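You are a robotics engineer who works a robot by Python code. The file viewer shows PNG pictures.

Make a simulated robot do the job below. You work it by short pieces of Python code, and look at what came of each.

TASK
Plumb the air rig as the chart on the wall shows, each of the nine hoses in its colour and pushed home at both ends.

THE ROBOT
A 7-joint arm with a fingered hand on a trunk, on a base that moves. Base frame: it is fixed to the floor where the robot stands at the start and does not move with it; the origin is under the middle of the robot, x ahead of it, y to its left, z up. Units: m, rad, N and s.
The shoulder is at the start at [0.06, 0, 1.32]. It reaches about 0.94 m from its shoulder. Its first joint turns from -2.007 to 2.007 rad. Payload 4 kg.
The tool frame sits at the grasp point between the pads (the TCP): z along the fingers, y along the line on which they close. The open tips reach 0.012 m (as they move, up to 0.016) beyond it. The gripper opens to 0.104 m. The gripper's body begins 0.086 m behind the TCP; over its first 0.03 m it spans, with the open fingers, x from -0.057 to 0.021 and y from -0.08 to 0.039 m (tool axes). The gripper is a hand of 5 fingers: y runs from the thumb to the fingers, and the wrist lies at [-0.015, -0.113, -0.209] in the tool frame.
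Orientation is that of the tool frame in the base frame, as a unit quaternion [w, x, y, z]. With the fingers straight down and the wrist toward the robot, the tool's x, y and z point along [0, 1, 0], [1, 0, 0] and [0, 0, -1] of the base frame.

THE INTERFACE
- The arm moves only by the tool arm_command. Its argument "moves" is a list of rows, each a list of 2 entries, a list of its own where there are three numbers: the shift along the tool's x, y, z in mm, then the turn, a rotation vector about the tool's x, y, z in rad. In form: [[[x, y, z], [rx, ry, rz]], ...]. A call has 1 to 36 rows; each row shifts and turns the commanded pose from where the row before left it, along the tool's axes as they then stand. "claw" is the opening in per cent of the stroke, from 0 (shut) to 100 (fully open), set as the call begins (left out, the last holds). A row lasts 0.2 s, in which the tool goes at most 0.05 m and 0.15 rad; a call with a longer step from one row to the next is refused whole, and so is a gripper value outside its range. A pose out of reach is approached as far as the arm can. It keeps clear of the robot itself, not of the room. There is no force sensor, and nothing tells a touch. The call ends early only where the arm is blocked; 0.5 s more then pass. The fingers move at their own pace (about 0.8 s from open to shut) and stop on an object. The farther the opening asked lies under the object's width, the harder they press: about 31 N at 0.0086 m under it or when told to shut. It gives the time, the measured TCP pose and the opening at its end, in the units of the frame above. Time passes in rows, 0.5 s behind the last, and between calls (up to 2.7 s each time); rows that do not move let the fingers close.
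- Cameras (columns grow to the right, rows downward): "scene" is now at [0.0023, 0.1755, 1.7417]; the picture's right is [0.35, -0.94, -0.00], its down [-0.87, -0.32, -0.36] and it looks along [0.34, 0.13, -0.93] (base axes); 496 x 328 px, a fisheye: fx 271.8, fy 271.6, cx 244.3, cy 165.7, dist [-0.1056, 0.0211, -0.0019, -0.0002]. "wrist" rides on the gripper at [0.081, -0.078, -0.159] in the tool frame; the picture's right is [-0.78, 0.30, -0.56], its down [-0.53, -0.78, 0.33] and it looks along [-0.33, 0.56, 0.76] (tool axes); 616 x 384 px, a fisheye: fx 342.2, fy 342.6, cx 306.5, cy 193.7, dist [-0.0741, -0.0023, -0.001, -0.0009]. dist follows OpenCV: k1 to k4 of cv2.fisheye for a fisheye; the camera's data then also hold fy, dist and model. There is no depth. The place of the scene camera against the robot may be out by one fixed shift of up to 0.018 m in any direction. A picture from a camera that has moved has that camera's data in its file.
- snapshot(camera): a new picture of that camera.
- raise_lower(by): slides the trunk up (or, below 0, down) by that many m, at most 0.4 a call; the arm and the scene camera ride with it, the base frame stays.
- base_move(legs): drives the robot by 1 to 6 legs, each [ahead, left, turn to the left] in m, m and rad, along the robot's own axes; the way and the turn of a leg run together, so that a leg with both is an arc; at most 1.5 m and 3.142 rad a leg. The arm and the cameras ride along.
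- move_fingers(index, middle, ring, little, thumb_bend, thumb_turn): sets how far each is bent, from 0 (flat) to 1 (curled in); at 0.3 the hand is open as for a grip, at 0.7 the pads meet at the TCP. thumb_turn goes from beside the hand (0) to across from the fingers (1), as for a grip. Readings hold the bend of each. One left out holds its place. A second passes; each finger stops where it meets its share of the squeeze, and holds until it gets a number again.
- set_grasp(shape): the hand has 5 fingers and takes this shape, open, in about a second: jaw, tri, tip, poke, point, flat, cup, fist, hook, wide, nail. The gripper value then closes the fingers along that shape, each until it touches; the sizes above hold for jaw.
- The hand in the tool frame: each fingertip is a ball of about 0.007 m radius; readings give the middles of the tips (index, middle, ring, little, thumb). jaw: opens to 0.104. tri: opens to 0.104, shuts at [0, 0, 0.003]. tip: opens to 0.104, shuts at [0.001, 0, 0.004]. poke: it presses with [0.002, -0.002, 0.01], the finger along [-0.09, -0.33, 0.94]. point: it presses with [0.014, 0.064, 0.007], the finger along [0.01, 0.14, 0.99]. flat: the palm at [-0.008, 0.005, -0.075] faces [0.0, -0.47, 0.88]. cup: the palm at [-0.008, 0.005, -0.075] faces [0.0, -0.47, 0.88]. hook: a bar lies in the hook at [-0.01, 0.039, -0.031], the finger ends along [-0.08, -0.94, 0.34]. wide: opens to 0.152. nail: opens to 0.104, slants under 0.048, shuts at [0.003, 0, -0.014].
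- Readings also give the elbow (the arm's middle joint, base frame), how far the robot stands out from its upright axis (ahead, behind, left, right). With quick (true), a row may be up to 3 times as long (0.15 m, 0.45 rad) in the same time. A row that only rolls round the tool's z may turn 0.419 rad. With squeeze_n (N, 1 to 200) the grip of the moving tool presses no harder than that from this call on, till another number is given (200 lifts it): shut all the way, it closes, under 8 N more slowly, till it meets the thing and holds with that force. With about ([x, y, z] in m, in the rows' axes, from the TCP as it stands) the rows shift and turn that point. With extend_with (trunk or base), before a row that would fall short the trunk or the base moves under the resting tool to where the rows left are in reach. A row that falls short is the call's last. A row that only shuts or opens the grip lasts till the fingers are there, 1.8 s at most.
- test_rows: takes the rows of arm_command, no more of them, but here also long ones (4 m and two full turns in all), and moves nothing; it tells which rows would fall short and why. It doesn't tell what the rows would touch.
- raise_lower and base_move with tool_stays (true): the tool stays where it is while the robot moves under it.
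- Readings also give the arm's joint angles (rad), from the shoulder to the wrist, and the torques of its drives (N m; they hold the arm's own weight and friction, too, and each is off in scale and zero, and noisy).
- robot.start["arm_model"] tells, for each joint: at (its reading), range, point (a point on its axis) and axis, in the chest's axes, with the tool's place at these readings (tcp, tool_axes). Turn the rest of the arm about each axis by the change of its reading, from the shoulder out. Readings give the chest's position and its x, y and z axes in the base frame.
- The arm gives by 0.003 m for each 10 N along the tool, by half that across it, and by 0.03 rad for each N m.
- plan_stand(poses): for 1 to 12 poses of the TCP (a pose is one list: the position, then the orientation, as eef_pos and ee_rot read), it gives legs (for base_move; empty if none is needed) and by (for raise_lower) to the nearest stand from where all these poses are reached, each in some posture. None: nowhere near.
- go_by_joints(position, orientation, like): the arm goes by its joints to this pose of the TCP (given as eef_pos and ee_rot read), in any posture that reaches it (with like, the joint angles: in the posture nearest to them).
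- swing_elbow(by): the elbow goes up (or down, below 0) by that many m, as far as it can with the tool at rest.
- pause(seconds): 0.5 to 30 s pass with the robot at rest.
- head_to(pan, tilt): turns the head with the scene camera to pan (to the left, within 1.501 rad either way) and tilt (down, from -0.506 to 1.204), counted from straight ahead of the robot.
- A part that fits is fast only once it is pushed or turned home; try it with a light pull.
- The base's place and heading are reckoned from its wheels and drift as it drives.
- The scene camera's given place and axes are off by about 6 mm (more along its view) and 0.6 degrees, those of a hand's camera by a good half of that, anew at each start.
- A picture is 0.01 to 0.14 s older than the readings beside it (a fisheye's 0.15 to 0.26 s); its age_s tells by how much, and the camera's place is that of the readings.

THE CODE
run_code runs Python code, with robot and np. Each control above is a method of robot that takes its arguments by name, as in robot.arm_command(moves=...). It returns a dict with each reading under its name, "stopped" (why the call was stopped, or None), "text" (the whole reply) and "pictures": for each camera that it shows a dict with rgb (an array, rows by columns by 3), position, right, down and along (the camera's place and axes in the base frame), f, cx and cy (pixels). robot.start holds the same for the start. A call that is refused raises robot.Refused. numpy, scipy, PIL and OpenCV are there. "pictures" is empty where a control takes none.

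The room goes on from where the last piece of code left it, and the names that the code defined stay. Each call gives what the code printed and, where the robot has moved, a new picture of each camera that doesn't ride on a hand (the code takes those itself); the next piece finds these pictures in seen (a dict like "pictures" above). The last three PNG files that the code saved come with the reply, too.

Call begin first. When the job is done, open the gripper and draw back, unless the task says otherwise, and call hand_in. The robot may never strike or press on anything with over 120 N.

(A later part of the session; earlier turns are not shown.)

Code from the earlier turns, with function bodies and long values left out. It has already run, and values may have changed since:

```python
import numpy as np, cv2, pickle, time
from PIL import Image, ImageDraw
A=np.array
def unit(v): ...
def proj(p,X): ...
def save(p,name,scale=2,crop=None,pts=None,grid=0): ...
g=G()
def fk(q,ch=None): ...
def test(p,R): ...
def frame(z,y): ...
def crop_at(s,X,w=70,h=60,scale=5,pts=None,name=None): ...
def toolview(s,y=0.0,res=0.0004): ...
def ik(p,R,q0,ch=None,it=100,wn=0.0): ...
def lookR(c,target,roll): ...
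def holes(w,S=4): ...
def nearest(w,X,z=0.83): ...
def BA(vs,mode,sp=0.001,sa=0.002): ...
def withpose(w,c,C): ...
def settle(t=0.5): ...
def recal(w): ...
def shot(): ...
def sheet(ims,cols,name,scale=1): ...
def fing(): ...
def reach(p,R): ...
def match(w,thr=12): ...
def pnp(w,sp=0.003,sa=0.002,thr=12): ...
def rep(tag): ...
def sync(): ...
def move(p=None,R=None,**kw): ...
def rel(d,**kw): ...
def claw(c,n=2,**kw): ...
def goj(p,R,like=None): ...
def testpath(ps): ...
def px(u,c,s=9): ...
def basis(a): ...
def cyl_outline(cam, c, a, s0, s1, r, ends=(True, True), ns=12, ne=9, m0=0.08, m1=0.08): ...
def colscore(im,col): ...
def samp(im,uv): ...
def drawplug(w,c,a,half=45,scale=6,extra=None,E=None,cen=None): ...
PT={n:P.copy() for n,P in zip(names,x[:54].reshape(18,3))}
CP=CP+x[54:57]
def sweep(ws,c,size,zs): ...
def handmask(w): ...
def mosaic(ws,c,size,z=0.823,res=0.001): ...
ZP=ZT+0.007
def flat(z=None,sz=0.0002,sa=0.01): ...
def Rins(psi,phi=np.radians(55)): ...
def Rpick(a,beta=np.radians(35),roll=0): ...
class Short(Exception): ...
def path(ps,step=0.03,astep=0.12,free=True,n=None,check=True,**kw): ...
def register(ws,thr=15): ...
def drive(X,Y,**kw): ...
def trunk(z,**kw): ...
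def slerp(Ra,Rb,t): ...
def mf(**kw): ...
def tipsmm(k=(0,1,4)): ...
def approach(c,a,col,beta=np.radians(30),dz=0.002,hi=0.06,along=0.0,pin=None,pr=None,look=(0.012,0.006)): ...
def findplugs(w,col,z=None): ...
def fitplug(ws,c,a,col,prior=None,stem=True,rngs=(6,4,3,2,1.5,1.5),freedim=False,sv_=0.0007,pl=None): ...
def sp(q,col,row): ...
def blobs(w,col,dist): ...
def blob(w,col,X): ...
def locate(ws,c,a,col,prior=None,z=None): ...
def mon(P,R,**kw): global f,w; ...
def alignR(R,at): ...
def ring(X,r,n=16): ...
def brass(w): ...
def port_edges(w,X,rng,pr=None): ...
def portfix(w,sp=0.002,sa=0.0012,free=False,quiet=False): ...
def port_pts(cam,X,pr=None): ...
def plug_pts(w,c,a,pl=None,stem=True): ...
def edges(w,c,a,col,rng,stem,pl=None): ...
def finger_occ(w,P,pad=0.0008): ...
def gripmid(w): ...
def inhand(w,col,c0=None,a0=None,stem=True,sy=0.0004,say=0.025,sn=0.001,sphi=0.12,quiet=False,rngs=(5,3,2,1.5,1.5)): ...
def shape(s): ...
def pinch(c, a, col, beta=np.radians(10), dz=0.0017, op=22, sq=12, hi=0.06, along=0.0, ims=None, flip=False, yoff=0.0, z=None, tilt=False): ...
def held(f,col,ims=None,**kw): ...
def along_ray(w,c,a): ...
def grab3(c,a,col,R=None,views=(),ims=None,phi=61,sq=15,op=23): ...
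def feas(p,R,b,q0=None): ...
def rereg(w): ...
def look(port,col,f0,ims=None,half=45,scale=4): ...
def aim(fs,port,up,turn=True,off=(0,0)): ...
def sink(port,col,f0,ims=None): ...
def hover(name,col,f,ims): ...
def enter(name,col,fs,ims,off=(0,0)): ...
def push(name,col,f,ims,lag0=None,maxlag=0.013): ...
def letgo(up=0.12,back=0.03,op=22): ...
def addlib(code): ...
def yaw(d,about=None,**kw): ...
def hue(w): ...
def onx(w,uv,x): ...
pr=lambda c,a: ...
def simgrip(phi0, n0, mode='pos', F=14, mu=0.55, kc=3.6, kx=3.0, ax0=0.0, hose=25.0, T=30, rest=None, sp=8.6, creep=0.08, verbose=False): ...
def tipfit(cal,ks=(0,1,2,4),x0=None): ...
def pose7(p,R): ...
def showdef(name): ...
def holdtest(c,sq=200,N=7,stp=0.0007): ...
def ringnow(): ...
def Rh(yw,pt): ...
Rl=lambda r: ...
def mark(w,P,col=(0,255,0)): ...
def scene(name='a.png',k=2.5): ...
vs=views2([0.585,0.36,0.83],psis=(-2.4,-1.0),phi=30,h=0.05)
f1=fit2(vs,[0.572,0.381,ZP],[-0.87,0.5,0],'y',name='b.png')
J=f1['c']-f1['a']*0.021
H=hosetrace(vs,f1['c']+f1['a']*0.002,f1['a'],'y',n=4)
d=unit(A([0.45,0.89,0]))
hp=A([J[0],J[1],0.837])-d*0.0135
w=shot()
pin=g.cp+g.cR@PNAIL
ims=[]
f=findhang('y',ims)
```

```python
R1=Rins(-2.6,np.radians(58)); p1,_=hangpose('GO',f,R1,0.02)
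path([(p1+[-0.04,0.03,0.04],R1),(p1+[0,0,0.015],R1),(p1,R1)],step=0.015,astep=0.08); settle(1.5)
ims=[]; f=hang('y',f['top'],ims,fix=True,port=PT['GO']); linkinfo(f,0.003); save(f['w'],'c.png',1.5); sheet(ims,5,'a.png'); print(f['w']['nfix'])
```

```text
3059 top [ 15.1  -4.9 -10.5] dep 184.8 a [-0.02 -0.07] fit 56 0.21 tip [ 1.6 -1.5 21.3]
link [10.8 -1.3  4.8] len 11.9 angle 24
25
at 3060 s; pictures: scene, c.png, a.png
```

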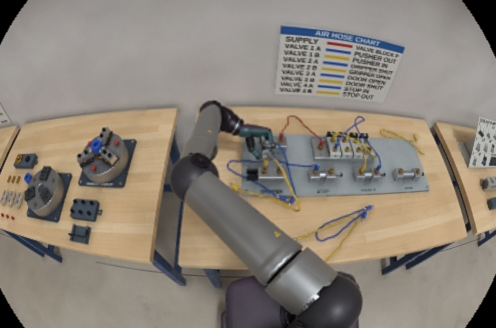

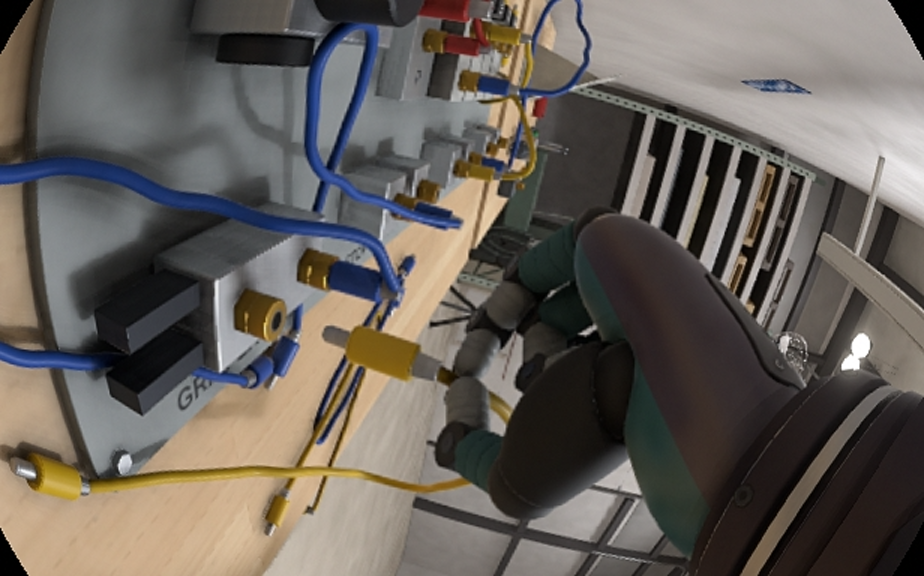

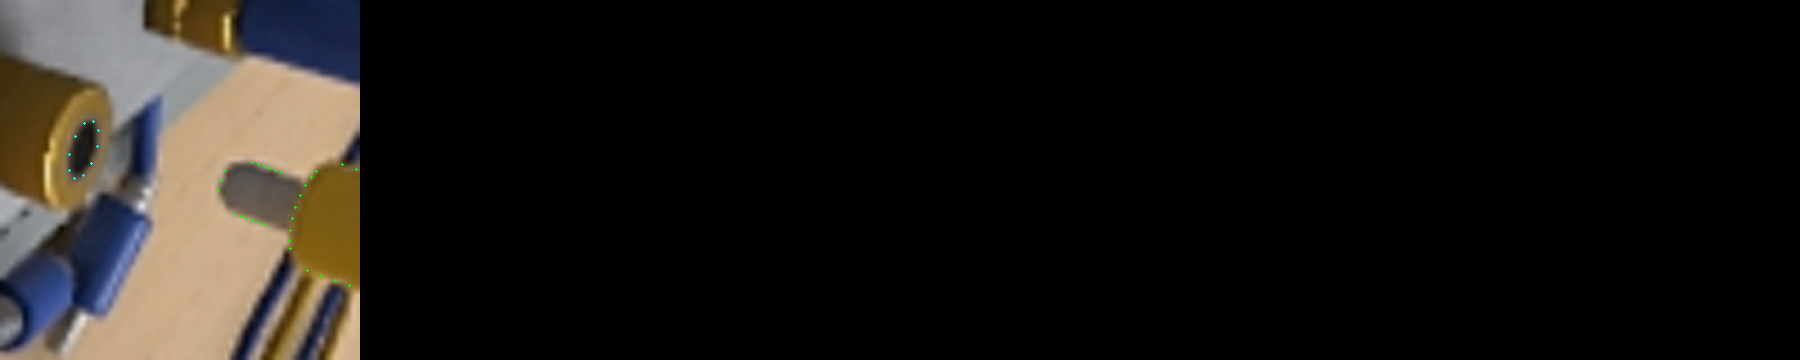

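```python
f=enter4('GO','y',f,ims,b=0.004); f=pushhose('GO','y',f,ims); sheet(ims[-10:],5,'a.png'); save(f['w'],'c.png',1.5)
```

```text
3063 top [ 15.4  -5.3 -11.3] dep 183.8 a [-0.04 -0.06] fit 57 0.20 tip [1.2 1.1 5.1]
3065 top [ 15.5  -5.5 -11.6] dep 183.4 a [-0.04 -0.06] fit 57 0.18 tip [1.5 1.5 5.2]
3067 top [ 15.2  -5.1 -10.7] dep 184.4 a [-0.03 -0.05] fit 57 0.18 tip [1.3 0.8 4.9]
3068 top [ 15.3  -5.2 -11. ] dep 184.2 a [-0.03 -0.05] fit 57 0.17 tip [1.4 1.  4.9]
3070 top [ 15.3  -5.2 -11. ] dep 184.1 a [-0.03 -0.06] fit 57 0.17 tip [1.4 1.  5. ]
3072 top [ 15.5  -5.4 -11.4] dep 183.6 a [-0.04 -0.06] fit 57 0.18 tip [1.5 1.2 5.1]
3074 top [ 15.6  -5.6 -11.8] dep 183.3 a [-0.04 -0.06] fit 57 0.19 tip [1.6 1.4 5.2]
  try 0 b 4.0 db 4.7 [0.6 0.  3.6]
   ex 2.0 up(on axis) -1.0 tip [ 1.4  2.  -0.1] a [-0.05 -0.07] F [-0.1  0.1 -0.4]
   ex 4.5 up(on axis) -1.4 tip [ 1.7  2.2 -0.4] a [-0.06 -0.09] F [-0.1 -0.  -1.1]
   ex 7.0 up(on axis) -1.8 tip [ 1.9  2.8 -0.6] a [-0.09 -0.09] F [-0.2  0.  -2.2]
miss; tip beyond the hole by -2.9
3082 top [ 15.3  -5.  -13. ] dep 182.6 a [-0.04 -0.06] fit 55 0.21 tip [2.2 1.7 8. ]
3084 top [ 15.3  -5.  -12.8] dep 182.7 a [-0.03 -0.05] fit 57 0.23 tip [0.8 0.6 4. ]
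3086 top [ 15.3  -5.1 -12.9] dep 182.6 a [-0.04 -0.06] fit 57 0.23 tip [-0.7 -1.2  2.8]
3088 top [ 15.2  -5.  -12.7] dep 182.9 a [-0.03 -0.05] fit 55 0.22 tip [-0.7 -1.3  2.7]
3090 top [ 15.3  -5.1 -12.9] dep 182.6 a [-0.03 -0.06] fit 57 0.23 tip [-0.7 -1.3  2.7]
3091 top [ 15.3  -5.1 -12.8] dep 182.7 a [-0.03 -0.06] fit 57 0.23 tip [-0.7 -1.4  2.7]
3093 top [ 15.2  -5.  -12.7] dep 182.9 a [-0.03 -0.06] fit 56 0.23 tip [-0.9 -1.5  2.8]
3095 top [ 15.3  -5.1 -12.9] dep 182.6 a [-0.04 -0.06] fit 56 0.22 tip [-0.7 -1.3  2.8]
  try 1 b 1.1 db 1.2 [-0.1 -0.1  2.4]
   ex 2.0 up(on axis) 1.5 tip [-0.9 -1.5  0.9] a [-0.06 -0.1 ] F [-0.2 -0.2 -2.3]
   ex 4.5 up(on axis) 1.5 tip [-0.5 -1.1  1.1] a [-0.08 -0.1 ] F [-0.5 -0.8 -4.3]
miss; tip beyond the hole by 7.1
3101 top [ 14.9  -4.8 -13.2] dep 182.6 a [-0.03 -0.06] fit 56 0.23 tip [-0.8 -0.3  5.1]
3103 top [ 14.9  -4.7 -13.1] dep 182.8 a [-0.03 -0.05] fit 56 0.24 tip [1.8 1.1 3.6]
3105 top [ 14.9  -4.8 -13.3] dep 182.6 a [-0.03 -0.05] fit 56 0.23 tip [1.8 1.1 3.5]
3107 top [ 15.1  -5.  -13.9] dep 181.9 a [-0.03 -0.05] fit 55 0.24 tip [2.1 1.4 3.8]
3108 top [ 14.8  -4.7 -13. ] dep 182.8 a [-0.03 -0.05] fit 55 0.24 tip [1.8 1.  3.6]
3110 top [ 15.   -4.9 -13.7] dep 182.2 a [-0.03 -0.05] fit 56 0.23 tip [2.  1.4 3.7]
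3112 top [ 14.9  -4.8 -13.2] dep 182.7 a [-0.03 -0.05] fit 55 0.23 tip [1.8 1.1 3.6]
3114 top [ 15.1  -5.  -13.7] dep 182.1 a [-0.03 -0.05] fit 56 0.22 tip [2.1 1.4 3.8]
  try 2 b 4.1 db 4.4 [ 0.8 -0.2  2.2]
   ex 2.0 up(on axis) -0.3 tip [1.  0.6 0.1] a [-0.05 -0.06] F [-0.1  0.2  0.3]
   ex 4.5 up(on axis) -1.0 tip [ 1.6  2.1 -0. ] a [-0.07 -0.07] F [-0.   0.1 -1. ]
   ex 7.0 up(on axis) -2.0 tip [ 1.4  1.8 -1.2] a [-0.08 -0.09] F [-0.2 -0.  -2.8]
miss; tip beyond the hole by -3.5
3121 top [ 15.3  -5.1 -13.9] dep 181.8 a [-0.04 -0.06] fit 55 0.24 tip [0.3 0.3 6.1]
3123 top [ 15.   -4.9 -13.2] dep 182.5 a [-0.04 -0.06] fit 55 0.27 tip [-0.6 -1.9  4.1]
3125 top [ 15.1  -4.9 -13.3] dep 182.4 a [-0.04 -0.06] fit 55 0.24 tip [-0.5 -1.9  4.1]
3127 top [ 15.1  -5.  -13.4] dep 182.3 a [-0.04 -0.06] fit 55 0.27 tip [-0.5 -1.9  4.1]
3128 top [ 15.   -4.9 -13.2] dep 182.5 a [-0.03 -0.06] fit 55 0.24 tip [-0.6 -2.   4.1]
3130 top [ 15.2  -5.  -13.6] dep 182.2 a [-0.04 -0.06] fit 55 0.26 tip [-0.5 -1.7  4.2]
3132 top [ 15.1  -4.9 -13.4] dep 182.4 a [-0.04 -0.06] fit 55 0.28 tip [-0.5 -1.9  4.1]
3134 top [ 15.1  -4.9 -13.2] dep 182.5 a [-0.04 -0.06] fit 55 0.24 tip [-0.5 -2.   4. ]
  try 3 b 1.1 db 0.9 [ 0.3 -0.5  3.7]
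   ex 2.0 up(on axis) 1.5 tip [-0.4 -1.2  1.1] a [-0.05 -0.09] F [-0.1  0.  -2. ]
   ex 4.5 up(on axis) 1.0 tip [0.5 0.2 1.1] a [-0.11 -0.07] F [-0.3 -0.1 -4.1]
miss; tip beyond the hole by 5.4
3140 top [ 15.   -4.8 -14.5] dep 181.5 a [-0.03 -0.06] fit 56 0.22 tip [ 1.4 -0.9  7.2]
3143 top [ 15.2  -5.  -14.9] dep 181.1 a [-0.04 -0.06] fit 56 0.20 tip [-0.2  1.   5. ]
3145 top [ 15.   -4.7 -14.4] dep 181.7 a [-0.03 -0.04] fit 55 0.24 tip [1.1 2.6 4.3]
3147 top [ 15.   -4.7 -14.4] dep 181.7 a [-0.03 -0.05] fit 56 0.24 tip [1.2 1.2 4. ]
3149 top [ 14.9  -4.6 -14.2] dep 181.9 a [-0.03 -0.05] fit 56 0.24 tip [1.3 1.4 4. ]
3151 top [ 14.9  -4.5 -13.9] dep 182.2 a [-0.03 -0.05] fit 56 0.24 tip [1.1 1.3 3.8]
3152 top [ 14.9  -4.6 -14.2] dep 181.9 a [-0.03 -0.05] fit 55 0.24 tip [1.2 1.3 3.9]
3154 top [ 15.1  -4.8 -14.7] dep 181.3 a [-0.04 -0.06] fit 55 0.24 tip [1.2 1.3 4.1]
  try 4 b 4.1 db 4.6 [ 0.3 -0.1  2.5]
   ex 2.0 up(on axis) -0.5 tip [1.6 2.1 0.4] a [-0.06 -0.09] F [-0.1  0.1  0.1]
   ex 4.5 up(on axis) -1.7 tip [ 1.6  2.  -0.8] a [-0.08 -0.07] F [-0.1 -0.1 -1.6]
   ex 7.0 up(on axis) -2.5 tip [ 1.5  2.1 -1.6] a [-0.1  -0.09] F [-0.3 -0.  -3.4]
miss; tip beyond the hole by -5.0
3161 top [ 15.2  -5.2 -14.6] dep 181.2 a [-0.04 -0.07] fit 56 0.19 tip [0.4 0.1 5.5]
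Traceback (most recent call last):
  File "code285", line 1, in <module>
    f=enter4('GO','y',f,ims,b=0.004); f=pushhose('GO','y',f,ims); sheet(ims[-10:],5,'a.png'); save(f['w'],'c.png',1.5)
Short: no entry
at 3161 s; pictures: scene, a.png
```

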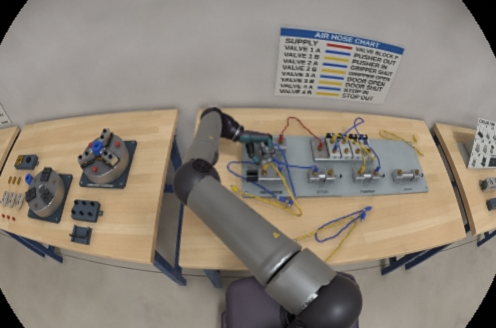

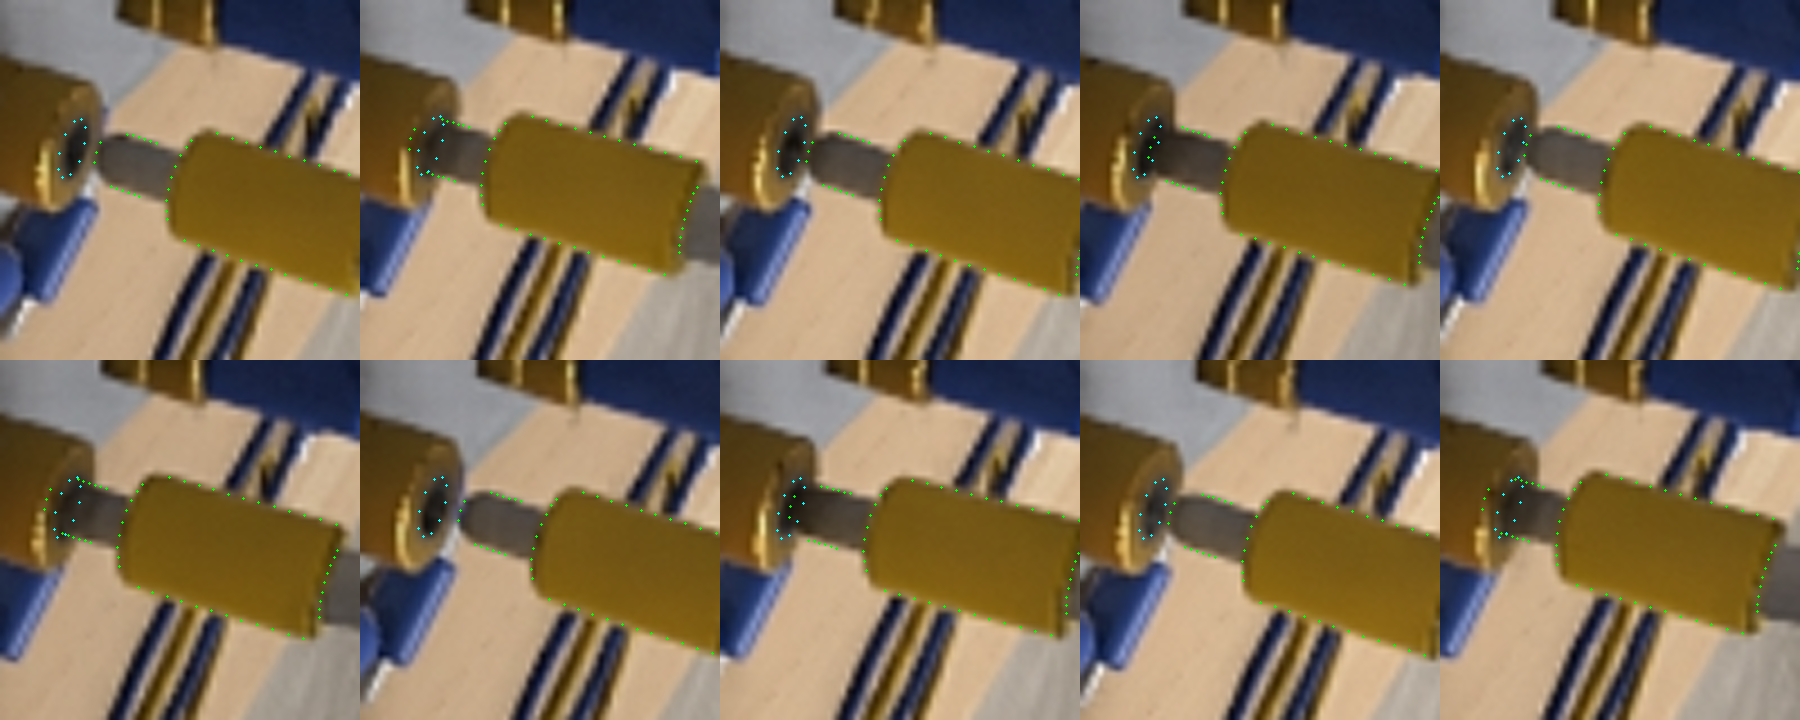

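```python
addlib('''
def hangalign(name,col,f,deps,b=0.0,up=0.003,ims=None):
    port=PT[name]
    for k in range(6):
        deps.append(f['dep']); db=np.mean(deps[-4:])-f['dep']+b; l=np.cross([0,0,1.],unit(f['ray']*[1,1,0])); al=f['a']@l; e=f['tip']+f['ray']*db-port-l*al*0.0463*(0.6 if k<2 else 0)
        if k and np.linalg.norm(e[:2])<0.0007+0.0001*k and abs(e[2]-up)<0.0015: break
        p=g.cp-e*[0.9,0.9,1]+[0,0,up]; path(([(p+[0,0,0.002],None)] if e[2]<0.006 else [])+[(p,None)],free=False,step=0.004,check=False); settle(1.0)
        f=hang(col,f['top'],fix=True,port=port,rngs=(6,4,3,2,1.5),quiet=k<5)
    if ims is not None: ims.append(drawplug(f['w'],f['c'],f['a'],40,4.5,extra=ring(port,0.004,10),cen=port+[0,0,0.016]))
    f['e']=e; return f

def descend(name,col,f,ims,follow=0.028):
    port=PT[name]; f0=f; g.tq0=f['tq']; p=g.cp-f['e']*[0.6,0.6,1]; ups=[]; ok=False
    for ex in np.arange(0.002,0.0175,0.0025):
        move(p-[0,0,ex],None,free=False,check=False,step=0.002); f=hang(col,f['top'],None,fix=True,port=port,sa=0.12,sd=0.0015,a0=f['a'],stem=False,quiet=True,rngs=(5,3,2,1.5))
        F=force(f0['tq']); q,s=onaxis(f,port); up=q[2]; ups.append(up); da=(f['a']-f0['a'])*[1,1,0]; l=np.cross([0,0,1.],unit(f['ray']*[1,1,0]))
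        print('   ex %.1f up %.1f side %.1f dep %.1f'%(ex*1000,up*1000,q@l*1000,s*1000),'da',da[:2].round(2),'F',F.round(1))
        if ex>0.006 and up<-0.0046: ok=True; break
        if ex>0.004 and up>0.0002 and F[2]<-1.5: break
        if len(ups)>2 and ups[-3]-up<0.0007 and F[2]<-3 or F[2]<-7 or np.linalg.norm(da)>0.25: ok=up<-0.0036; break
        if ex>0.003: p=p+da*follow
    ims.append(drawplug(f['w'],f['c'],f['a'],40,4.5,extra=ring(port,0.004,10),cen=port+[0,0,0.016]))
    return f,ok,up

def enter4(name,col,f,ims,deps=None,b=0.004,tries=4):
    port=PT[name]; deps=[] if deps is None else deps; step=0.0028
    for tr in range(tries):
        f=hangalign(name,col,f,deps,b=b,ims=ims); f0=f; p0=g.cp.copy(); print('  try',tr,'b %.1f'%(b*1000),(f['e']*1000).round(1),'top',(f['top']*1000).round(1),'a',f['a'][:2].round(2))
        f,ok,up=descend(name,col,f,ims)
        if ok: print('IN',name); f['b']=b; return f
        off=(up+0.0004)/-f['ray'][2]; print('miss; tip beyond the hole by %.1f'%(off*1000)); b+=step*np.sign(off); step=max(step*0.7,0.0013)
        path([(g.cp+[0,0,0.008],None),(p0+[0,0,0.002],None)],free=False,check=False,step=0.003); settle(1); f=hang(col,f0['top'],fix=True,port=port,quiet=True)
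    sheet(ims[-10:],5,'a.png'); raise Short('no entry')
''')
ims=[]; f=g.f
f=enter4('GO','y',f,ims,b=0.0045,tries=2); sheet(ims[-10:],5,'a.png')
```

```text
try 0 b 4.5 [-0.  -0.5  3.5] top [ 15.   -4.8 -14. ] a [-0.04 -0.07]
   ex 2.0 up -0.4 side 0.3 dep 6.1 da [-0.02  0.  ] F [ 0.1  0.2 -1.9]
   ex 4.5 up 0.1 side 0.3 dep 6.7 da [-0.05 -0.04] F [-0.  -0.  -4.1]
   ex 7.0 up -0.1 side 0.4 dep 5.8 da [-0.03 -0.03] F [ 0.  -0.1 -6.1]
miss; tip beyond the hole by 0.9
3187 top [ 14.5  -4.3 -13.9] dep 182.4 a [-0.03 -0.04] fit 54 0.22 tip [3.4 5.8 5.2]
  try 1 b 7.3 [ 0.1 -0.   4.7] top [ 14.5  -4.3 -13.9] a [-0.03 -0.04]
   ex 2.0 up -0.4 side -0.9 dep 6.9 da [-0.02 -0.05] F [ 0.  -0.1 -3. ]
   ex 4.5 up -0.4 side -0.8 dep 7.2 da [-0.04 -0.05] F [-0.  -0.1 -6.2]
   ex 7.0 up -0.5 side -0.8 dep 8.2 da [-0.03 -0.04] F [-0.1 -0.3 -8.1]
miss; tip beyond the hole by -0.2
Traceback (most recent call last):
  File "code286", line 36, in <module>
    f=enter4('GO','y',f,ims,b=0.0045,tries=2); sheet(ims[-10:],5,'a.png')
Short: no entry
at 3195 s; pictures: scene, a.png
```

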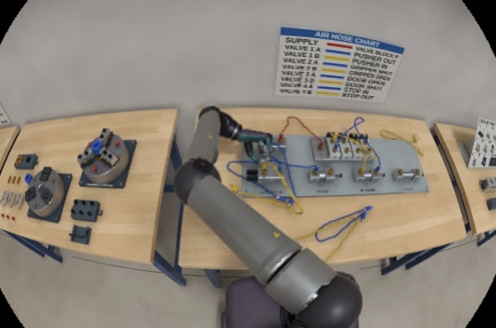

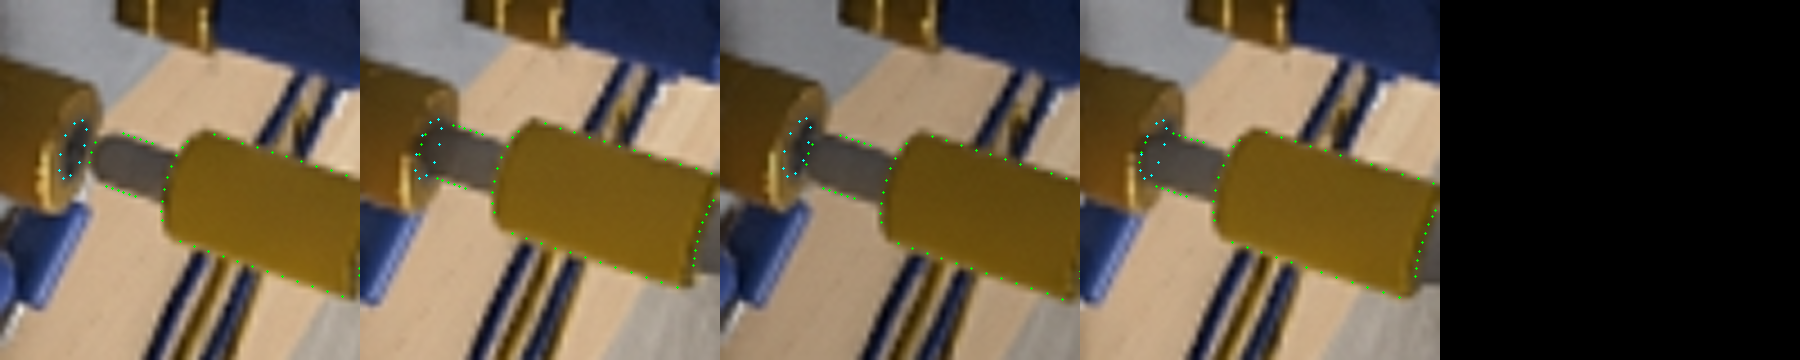

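```python
addlib('''
def enter4(name,col,f,ims,deps=None,b=0.002,tries=5):
    port=PT[name]; deps=[] if deps is None else deps; left=[0,-0.0022,0.0022,-0.0044,0.0044,-0.0011,0.0011,0.0033,-0.0033]; b0=b; o=left.pop(0)
    for tr in range(tries):
        b=b0+o; f=hangalign(name,col,f,deps,b=b,ims=ims); f0=f; p0=g.cp.copy(); print('  try',tr,'b %.1f'%(b*1000),(f['e']*1000).round(1),'top',(f['top']*1000).round(1),'a',f['a'][:2].round(2))
        f,ok,up=descend(name,col,f,ims)
        if ok: print('IN',name); f['b']=b; return f
        c=[x for x in left if (x>o if up>0.0011 else x<o if up<0 else True)] or left; o=c[0]; left.remove(o); print('miss')
        path([(g.cp+[0,0,0.008],None),(p0+[0,0,0.002],None)],free=False,check=False,step=0.003); settle(1); f=hang(col,f0['top'],fix=True,port=port,quiet=True)
    sheet(ims[-10:],5,'a.png'); raise Short('no entry')
''')
ims=[]; f=g.f
f=enter4('GO','y',f,ims,b=0.0015,tries=2); sheet(ims[-10:],5,'a.png')
```

```text
try 0 b 1.5 [-0.2 -0.2  2.5] top [ 14.6  -4.6 -14. ] a [-0.03 -0.05]
   ex 2.0 up -1.3 side 0.0 dep 2.0 da [-0.01 -0.03] F [-0.1  0.1 -1.1]
   ex 4.5 up -2.6 side 0.0 dep 2.9 da [-0.03 -0.05] F [-0.1 -0.1 -3. ]
   ex 7.0 up -2.8 side -0.0 dep 2.1 da [-0.04 -0.02] F [-0.2  0.  -4.2]
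   ex 9.5 up -4.9 side 0.1 dep 1.4 da [ 0.   -0.02] F [-0.1 -0.2 -4.8]
IN GO
at 3208 s; pictures: scene, a.png
```

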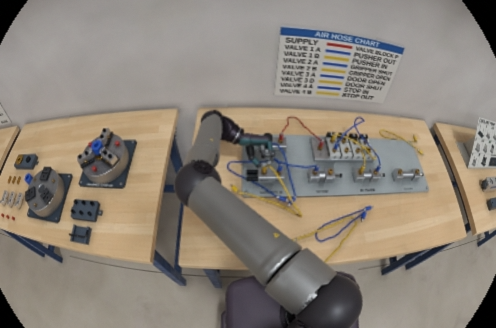

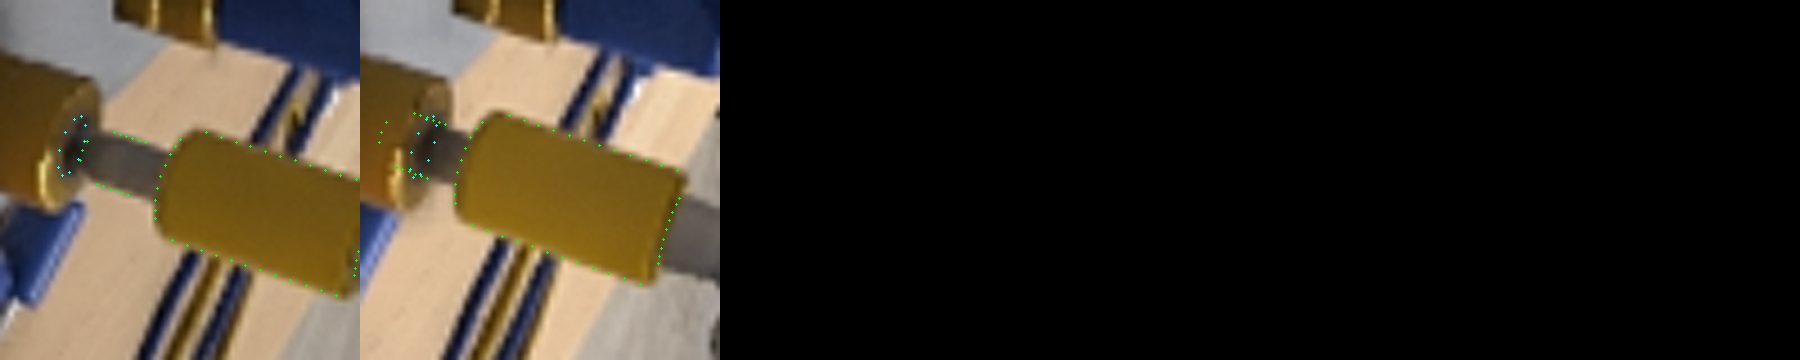

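```python
f=pushhose('GO','y',f,ims); sheet(ims[-10:],5,'a.png'); save(f['w'],'c.png',1.5)
```

```text
3209 gap 6.6 scan 6.8 dz 0.8 a [-0.03 -0.07] fit 42 42 grip-c [-6.9 -6.3 26. ] tq -20.61
3210 gap 6.5 scan 6.8 dz 0.8 a [-0.05 -0.04] fit 41 43 grip-c [-7.  -7.6 25. ] tq -19.93
   F [-0.5 -0.2 -6. ] [[4.7, 4.4, -11.8], [1.7, -9.1, -13.7]]
3213 gap 6.4 scan 6.8 dz 1.0 a [-0.04 -0.04] fit 41 43 grip-c [-7.5 -7.5 24. ] tq -18.75
   F [-1.2 -0.8 -7.9] [[4.7, 4.4, -11.8], [1.7, -9.1, -13.7]]
3214 gap 6.5 scan 6.8 dz 1.0 a [-0.02 -0.05] fit 41 44 grip-c [-8.8 -8.1 22.9] tq -18.34
   F [-2.1 -1.  -8.5] [[4.7, 4.4, -11.8], [1.7, -9.1, -13.7]]
3216 gap 6.4 scan 6.8 dz 1.0 a [-0.02 -0.04] fit 42 43 grip-c [-9.7 -9.3 20.9] tq -18.23
   F [-1.7 -1.8 -8.8] [[4.7, 4.4, -11.8], [1.7, -9.1, -13.7]]
link folds
GO NOT home
at 3217 s; pictures: scene, a.png, c.png
```

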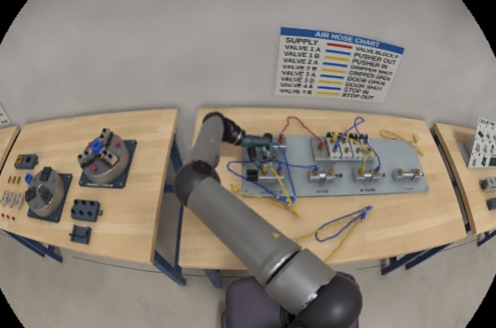

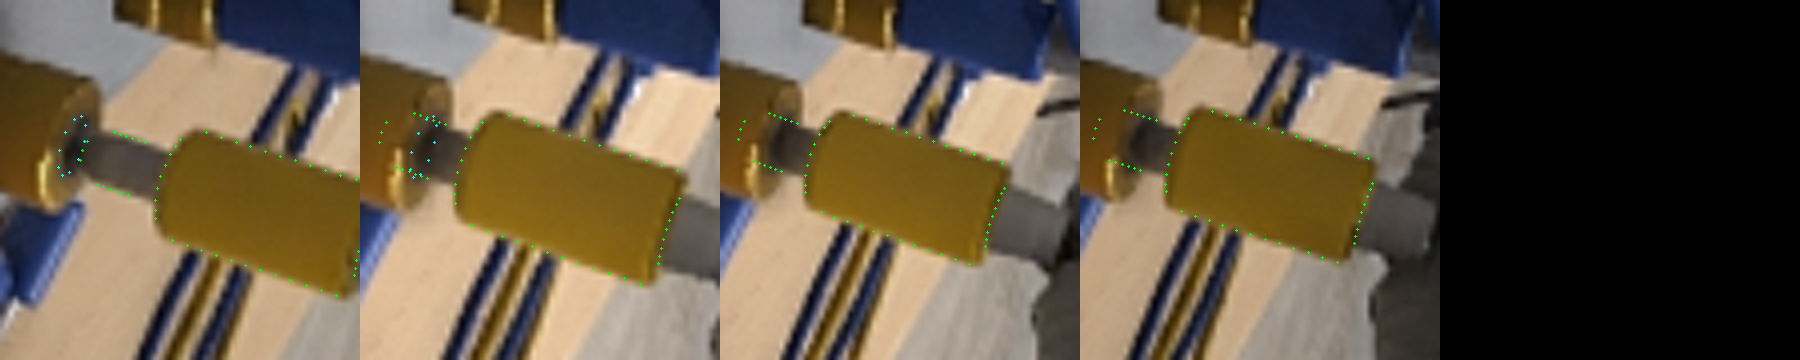

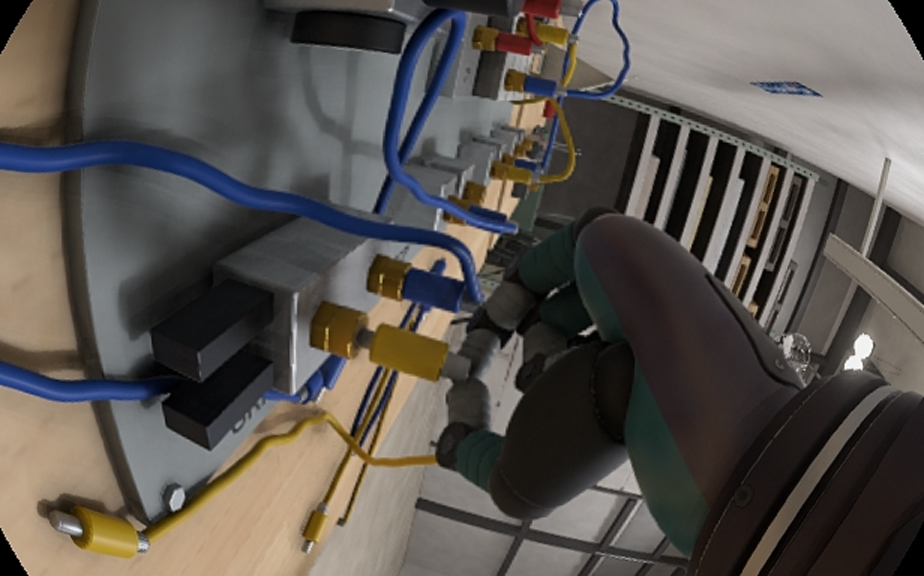

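```python
claw(26,3); rel([0,0,0.035],step=0.01,check=False); w=shot(); save(w,'b.png',1.5)
ims=[]; f=push2('GO','y',-2.2,phi=56,ims=ims,pull=0); sheet(ims[-10:],5,'a.png'); save(f['w'],'c.png',1.5)
```

```text
3225 gap 6.7 scan 7.0 dz -1.4 a [-0.01 -0.04] fit 26 12 grip-c [18.8 19.7 21.2] tq -21.72
3227 gap 6.7 scan 7.0 dz -2.0 a [ 0.02 -0.04] fit 37 8 grip-c [-0.3 -2.   1.5] tq -20.6
3228 gap 6.7 scan 7.2 dz -0.8 a [ 0.01 -0.04] fit 38 10 grip-c [-0.5 -1.3  1.6] tq -20.55
centred to [ 0.4 -0.1 -0.1]
3231 gap 7.5 scan 8.0 dz -2.4 a [-0.02 -0.02] fit 25 10 grip-c [ 0.2 -0.5  0.6] tq -19.25
   F [-1.9  0.1 -1.3] [[7.8, 10.6, -12.7], [-8.1, -1.7, -59.5], [2.9, -13.2, -16.8]]
3233 gap 6.9 scan 7.6 dz -1.2 a [0.03 0.  ] fit 25 7 grip-c [-0.1 -0.5 -0.2] tq -18.88
   F [-2.2  0.2 -4.1] [[3.2, 10.7, -15.0], [-8.1, -1.7, -59.5], [0.8, -11.9, -16.5]]
3235 gap 7.0 scan 7.4 dz -1.2 a [ 0.03 -0.01] fit 24 8 grip-c [ 0.  -0.6 -0.3] tq -17.9
   F [-4.1  1.7 -6.2] [[3.2, 10.7, -15.0], [-8.1, -1.7, -59.5], [0.2, -11.4, -17.0]]
3237 gap 6.9 scan 7.2 dz -1.0 a [ 0.04 -0.01] fit 24 7 grip-c [-0.1 -0.7 -1. ] tq -16.31
   F [ -3.7  -0.8 -10.5] [[3.2, 10.7, -15.0], [-8.1, -1.7, -59.5], [0.2, -11.4, -17.0]]
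3239 gap 6.6 scan 7.2 dz -2.2 a [0.03 0.  ] fit 22 7 grip-c [ 0.2 -1.3 -1.8] tq -14.66
   F [ -4.3   0.7 -15.7] [[3.6, 11.1, -13.6], [-8.1, -1.7, -59.5], [1.0, -11.0, -18.6]]
3244 gap 6.5 scan 7.0 dz -1.4 a [ 0.01 -0.05] fit 27 13 grip-c [14.9 16.8 16.3] tq -21.16
GO NOT home no pull test
at 3243 s; pictures: scene, b.png, a.png, c.png
```

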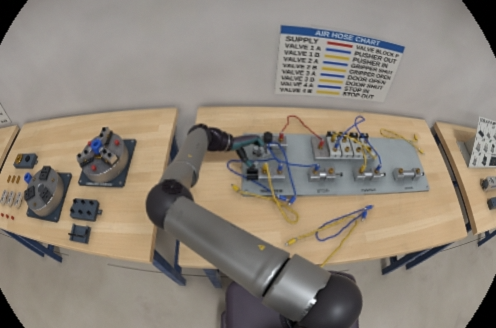

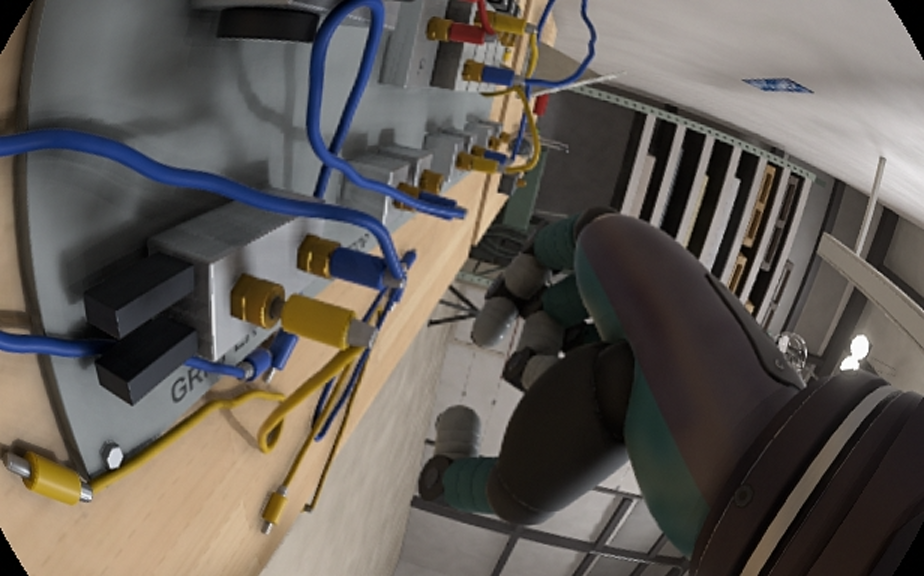

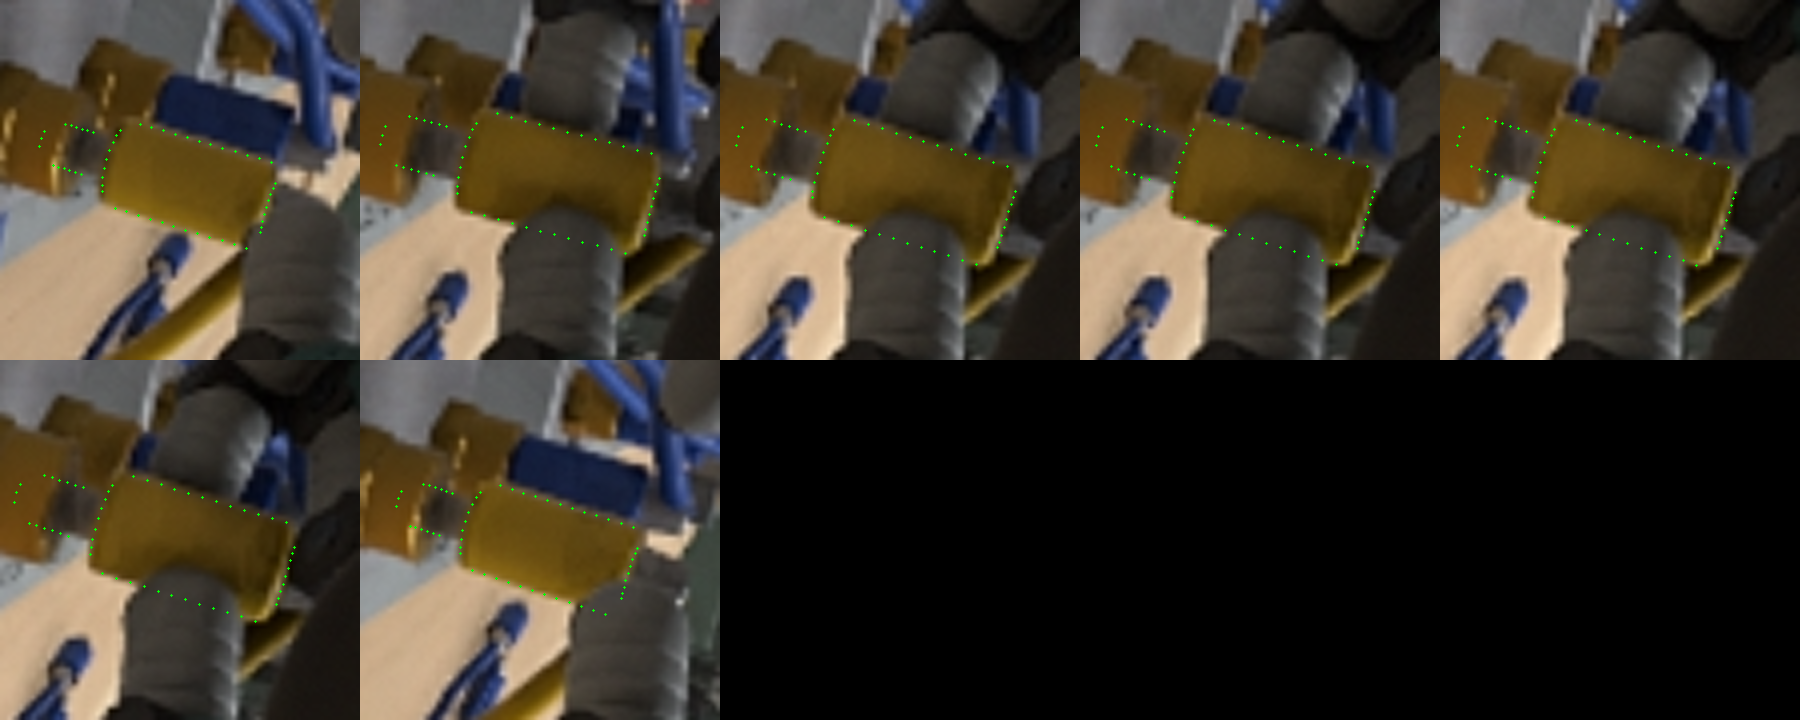

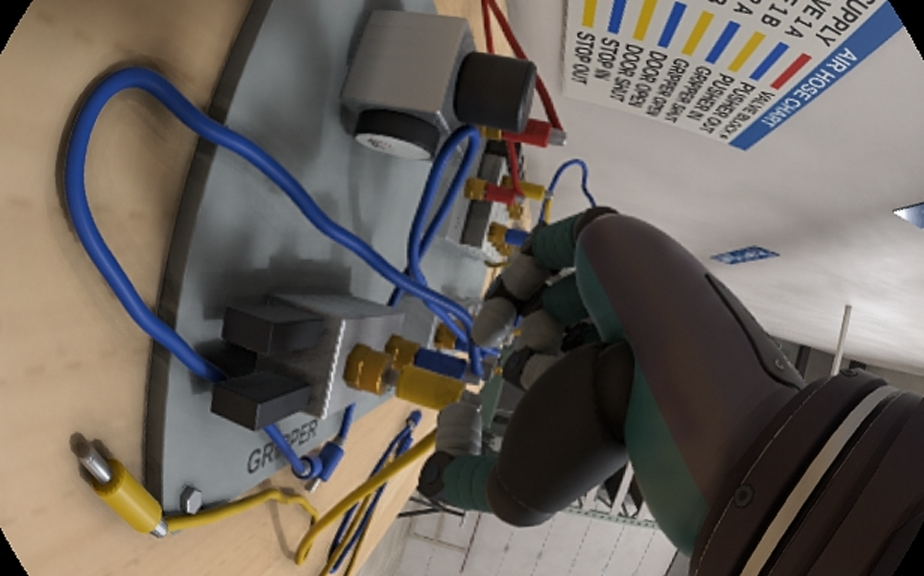

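```python
addlib('''
def push3(name,col,psi,phi=57,ims=None,zmin=None,back=0.035,Fs=(6,10,13,16,19,22),hi=0.03,sq=31,deep=0.0008,s=0.0015,wig=0.0012,op=22):
    port=PT[name]; R=Rins(psi,np.radians(phi)); ims=[] if ims is None else ims; h=A([np.cos(psi),np.sin(psi),0]); y=R[:,1]
    pg=PNAIL-R.T@h*deep; f=dict(c=port+[0,0,0.0195],a=A([0,0,-1.])); DONE.add(name)
    gp=port+[0,0,0.0205]; fly(gp-R@pg-R[:,2]*(back+0.01)+[0,0,hi],R,zmin); shape('nail'); claw(op,3); mf(middle=1,ring=1,little=1)
    move(gp-R@pg-R[:,2]*back,R); f=seat(port,col,f,ims,rngs=(9,6,4,3,2,1.5))
    if f['n']<15 or f['gap']>0.013: DONE.discard(name); sheet(ims,5,'a.png'); save(f['w'],'b.png',1.5); raise Short('plug not in port')
    f=goto_plug(port,col,R,pg,s,f=f,back=0.015); tq0=A(g.last['joint torques'])
    p0=g.cp.copy(); Rc=g.cR.copy(); claw(0,3,squeeze_n=sq); f=seat(port,col,f,ims); ok=0; F=force(tq0); print('   F',F.round(1),tipsmm()); g0=f['gap']; p=p0.copy(); Rw=Rc
    def gripped():
        T=A(g.last['fingertips']); return T[0][1]-T[4][1]>0.015
    for Fd in Fs:
        if not gripped(): print('grip lost',tipsmm()); break
        dF=A([0,0,-Fd])-F; dF[2]=max(dF[2],-7); dp,dw=give(dF); p=p+dp*1.25; Rw=rv(dw)@Rw
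        path([(p,Rw)]+[(p+wig*(h*i+y*j),None) for i,j in ((1,0),(0,1),(-1,0),(0,-1),(0,0))],free=False,check=False,step=0.005); f=seat(port,col,f,ims); F=force(tq0); print('   F',F.round(1),tipsmm((0,4)))
        if f['gap']<0.0025 and f['n']>12: ok+=1
        if (ok and F[2]<-10) or ok>=3 or F[2]<-24: break
    dp,dw=give(-F*0.85); move(p+dp*1.2,rv(dw)@Rw,free=False,check=False,step=0.005)
    claw(op+2,3); move(g.cp-R[:,2]*0.03,None,step=0.01,check=False); f=seat(port,col,f,ims)
    if not(ok and f['gap']<0.003): DONE.discard(name)
    print(name,'HOME' if name in DONE else 'NOT home'); return f
''')
rel([0,0,0.03],check=False)
ims=[]; f=push3('GO','y',-1.5,ims=ims); sheet(ims[-10:],5,'a.png'); save(f['w'],'c.png',1.5)
```

```text
3249 gap 6.4 scan 7.0 dz -1.4 a [0.07 0.03] fit 26 20 grip-c [-1.  25.9 20.4] tq -17.84
3252 gap 6.4 scan 7.4 dz -2.2 a [0.07 0.06] fit 29 14 grip-c [ 2.2 -1.   4.5] tq -16.86
3253 gap 6.3 scan 7.2 dz -1.2 a [0.06 0.04] fit 27 13 grip-c [2.3 0.2 1.8] tq -16.9
centred to [-0.2 -0.4  0.5]
3255 gap 7.3 scan 7.8 dz -1.8 a [0.05 0.02] fit 20 14 grip-c [1.  0.1 0.5] tq -16.29
   F [-2.2 -0.8 -0.3] [[2.3, 10.4, -13.3], [-8.2, -2.5, -59.1], [3.4, -13.1, -14.7]]
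3257 gap 7.1 scan 7.8 dz -2.0 a [0.04 0.04] fit 20 14 grip-c [1.  1.7 1.1] tq -16.3
   F [-3.6  1.5 -2.2] [[3.4, 10.9, -13.1], [1.7, -12.1, -15.8]]
3259 gap 7.2 scan 7.8 dz -2.2 a [0.04 0.01] fit 19 15 grip-c [1.1 0.6 0.2] tq -15.73
   F [-1.  -0.  -6.8] [[3.8, 9.8, -12.8], [1.7, -12.1, -15.8]]
3260 gap 7.0 scan 7.4 dz -1.8 a [0.05 0.  ] fit 19 17 grip-c [ 1.3  0.4 -0.1] tq -14.76
   F [-5.3  1.  -9. ] [[3.3, 10.4, -13.1], [1.8, -11.8, -14.8]]
3262 gap 6.5 scan 7.0 dz -2.6 a [0.02 0.  ] fit 20 13 grip-c [ 1.3 -0.1 -0.3] tq -14.6
   F [ -2.8   0.5 -11.2] [[3.3, 10.4, -13.1], [1.0, -12.2, -14.8]]
3264 gap 5.5 scan 6.0 dz -2.0 a [0.03 0.01] fit 17 12 grip-c [ 1.3  0.4 -0.4] tq -14.85
   F [ -1.3   0.5 -11.2] [[3.3, 10.4, -13.1], [1.0, -12.2, -14.8]]
3266 gap 3.2 scan 3.4 dz -2.4 a [0.02 0.01] fit 19 7 grip-c [ 0.4  1.3 -0.4] tq -15.32
   F [-3.1  0.3 -9.1] [[3.3, 10.4, -13.1], [1.0, -12.2, -14.8]]
3270 gap 2.8 scan 3.0 dz -1.0 a [ 0.02 -0.02] fit 26 16 grip-c [-0.9 25.7 14.7] tq -17.35
GO NOT home
at 3270 s; pictures: scene, a.png, c.png
```

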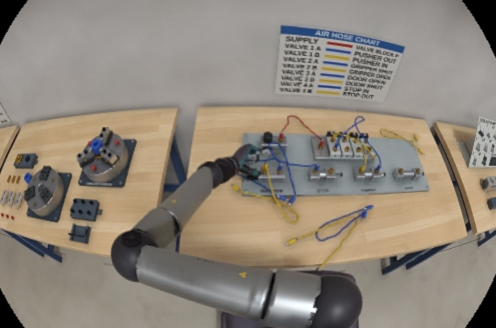

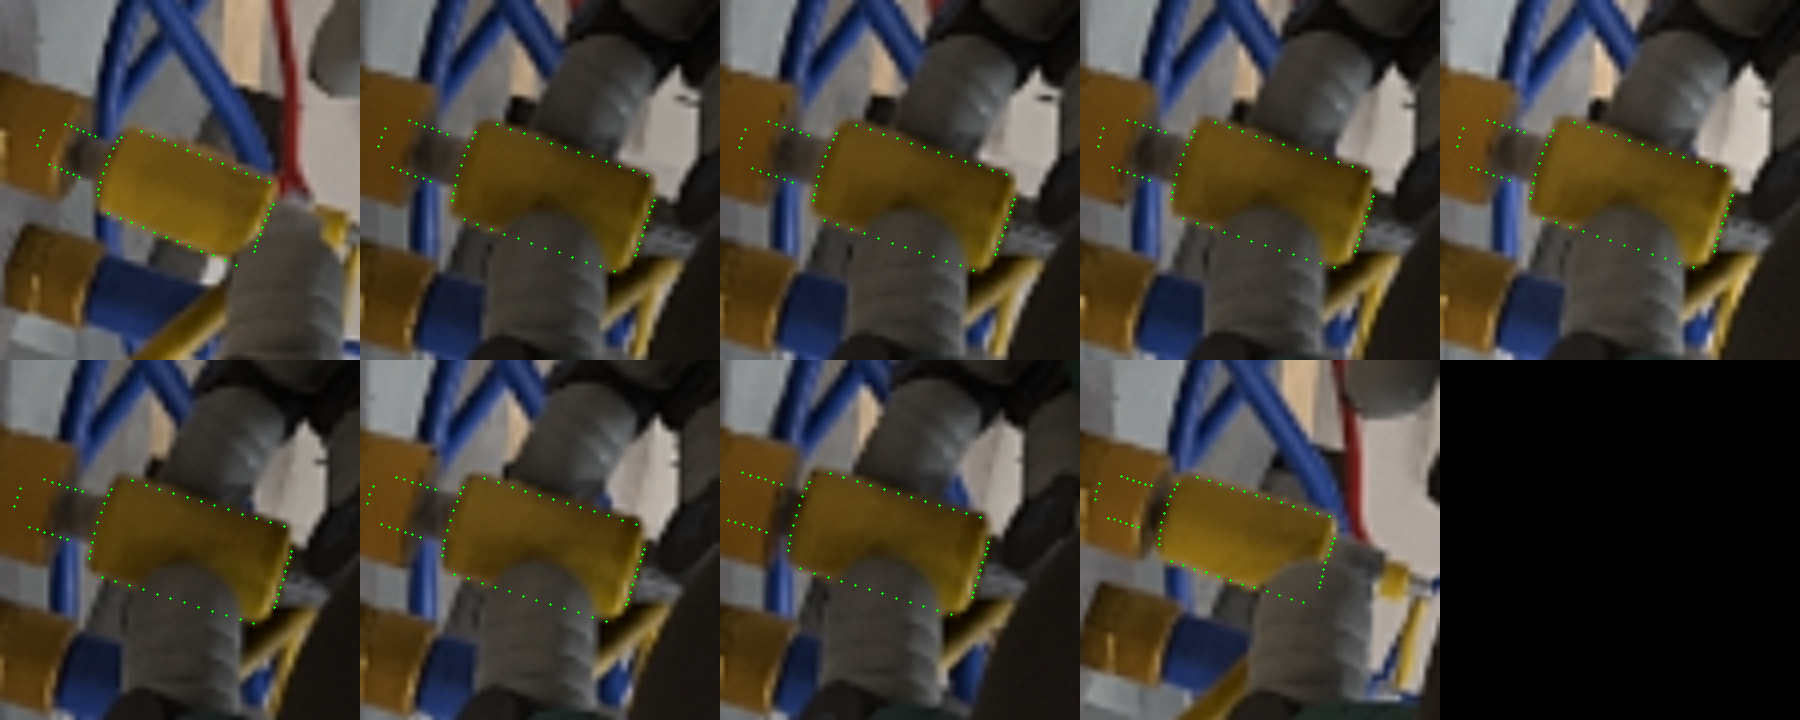

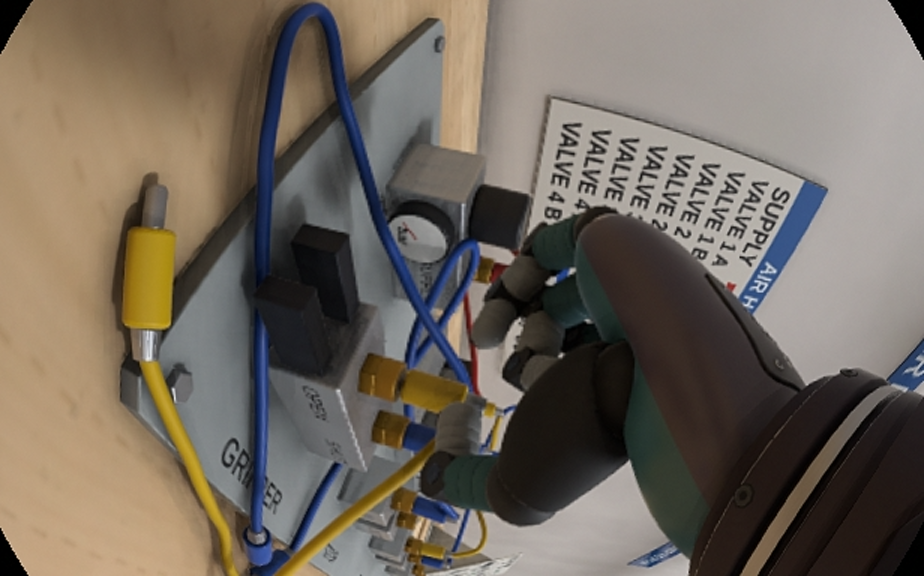

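```python
ims=[]; f=push3('GO','y',-1.5,ims=ims,Fs=(8,12,15,17,19,20,22,22,22),hi=0.005); sheet(ims[-10:],5,'a.png'); save(f['w'],'c.png',1.5)
```

```text
3274 gap 3.0 scan 2.4 dz -2.0 a [ 0.03 -0.05] fit 36 19 grip-c [-1.  25.5 25.7] tq -16.91
3276 gap 2.6 scan 2.6 dz -0.6 a [ 0.05 -0.03] fit 36 14 grip-c [ 2.3 -2.4  2.8] tq -16.78
3277 gap 2.8 scan 2.8 dz -1.4 a [ 0.05 -0.04] fit 36 10 grip-c [ 1.7 -0.5  2.3] tq -16.82
3279 gap 3.2 scan 2.8 dz -1.8 a [ 0.06 -0.05] fit 34 9 grip-c [ 1.7 -1.4  2.6] tq -16.81
centred to [ 0.1 -0.3 -0.3]
3281 gap 3.2 scan 3.8 dz -3.2 a [0.02 0.  ] fit 20 11 grip-c [1.6 1.1 1.5] tq -15.77
   F [-0.8 -3.2 -0.1] [[3.4, 11.6, -13.4], [-8.8, -2.4, -59.4], [3.1, -11.5, -15.0]]
3283 gap 2.7 scan 2.8 dz -1.4 a [-0.  0.] fit 23 15 grip-c [1.  1.9 2.6] tq -16.13
   F [-3.   1.1 -3.9] [[3.4, 11.6, -13.4], [1.5, -12.0, -15.7]]
3285 gap 2.9 scan 3.4 dz -2.6 a [ 0.02 -0.02] fit 26 10 grip-c [1.1 1.6 1.9] tq -15.8
   F [-3.5  1.1 -6.1] [[3.4, 11.6, -13.4], [1.5, -12.0, -15.7]]
3287 gap 2.6 scan 2.8 dz -1.8 a [ 0.01 -0.01] fit 25 11 grip-c [0.9 2.  1.8] tq -15.65
   F [-5.2  0.9 -6.7] [[3.4, 11.6, -13.4], [1.5, -12.0, -15.7]]
3289 gap 1.6 scan 2.0 dz -2.0 a [-0.02  0.01] fit 23 8 grip-c [0.9 1.9 1.3] tq -15.19
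   F [-0.7  1.3 -8.9] [[3.4, 11.6, -13.4], [1.5, -12.0, -15.7]]
3290 gap 1.9 scan 2.2 dz -2.2 a [-0.   -0.02] fit 25 6 grip-c [1.1 1.  0.8] tq -13.87
   F [ -2.4  -0.7 -11. ] [[3.4, 11.6, -13.4], [0.7, -11.9, -14.4]]
3294 gap 1.3 scan 1.6 dz -1.2 a [0.   0.04] fit 21 18 grip-c [ 0.7 27.  16.1] tq -17.19
GO HOME
at 3294 s; pictures: scene, a.png, c.png
```

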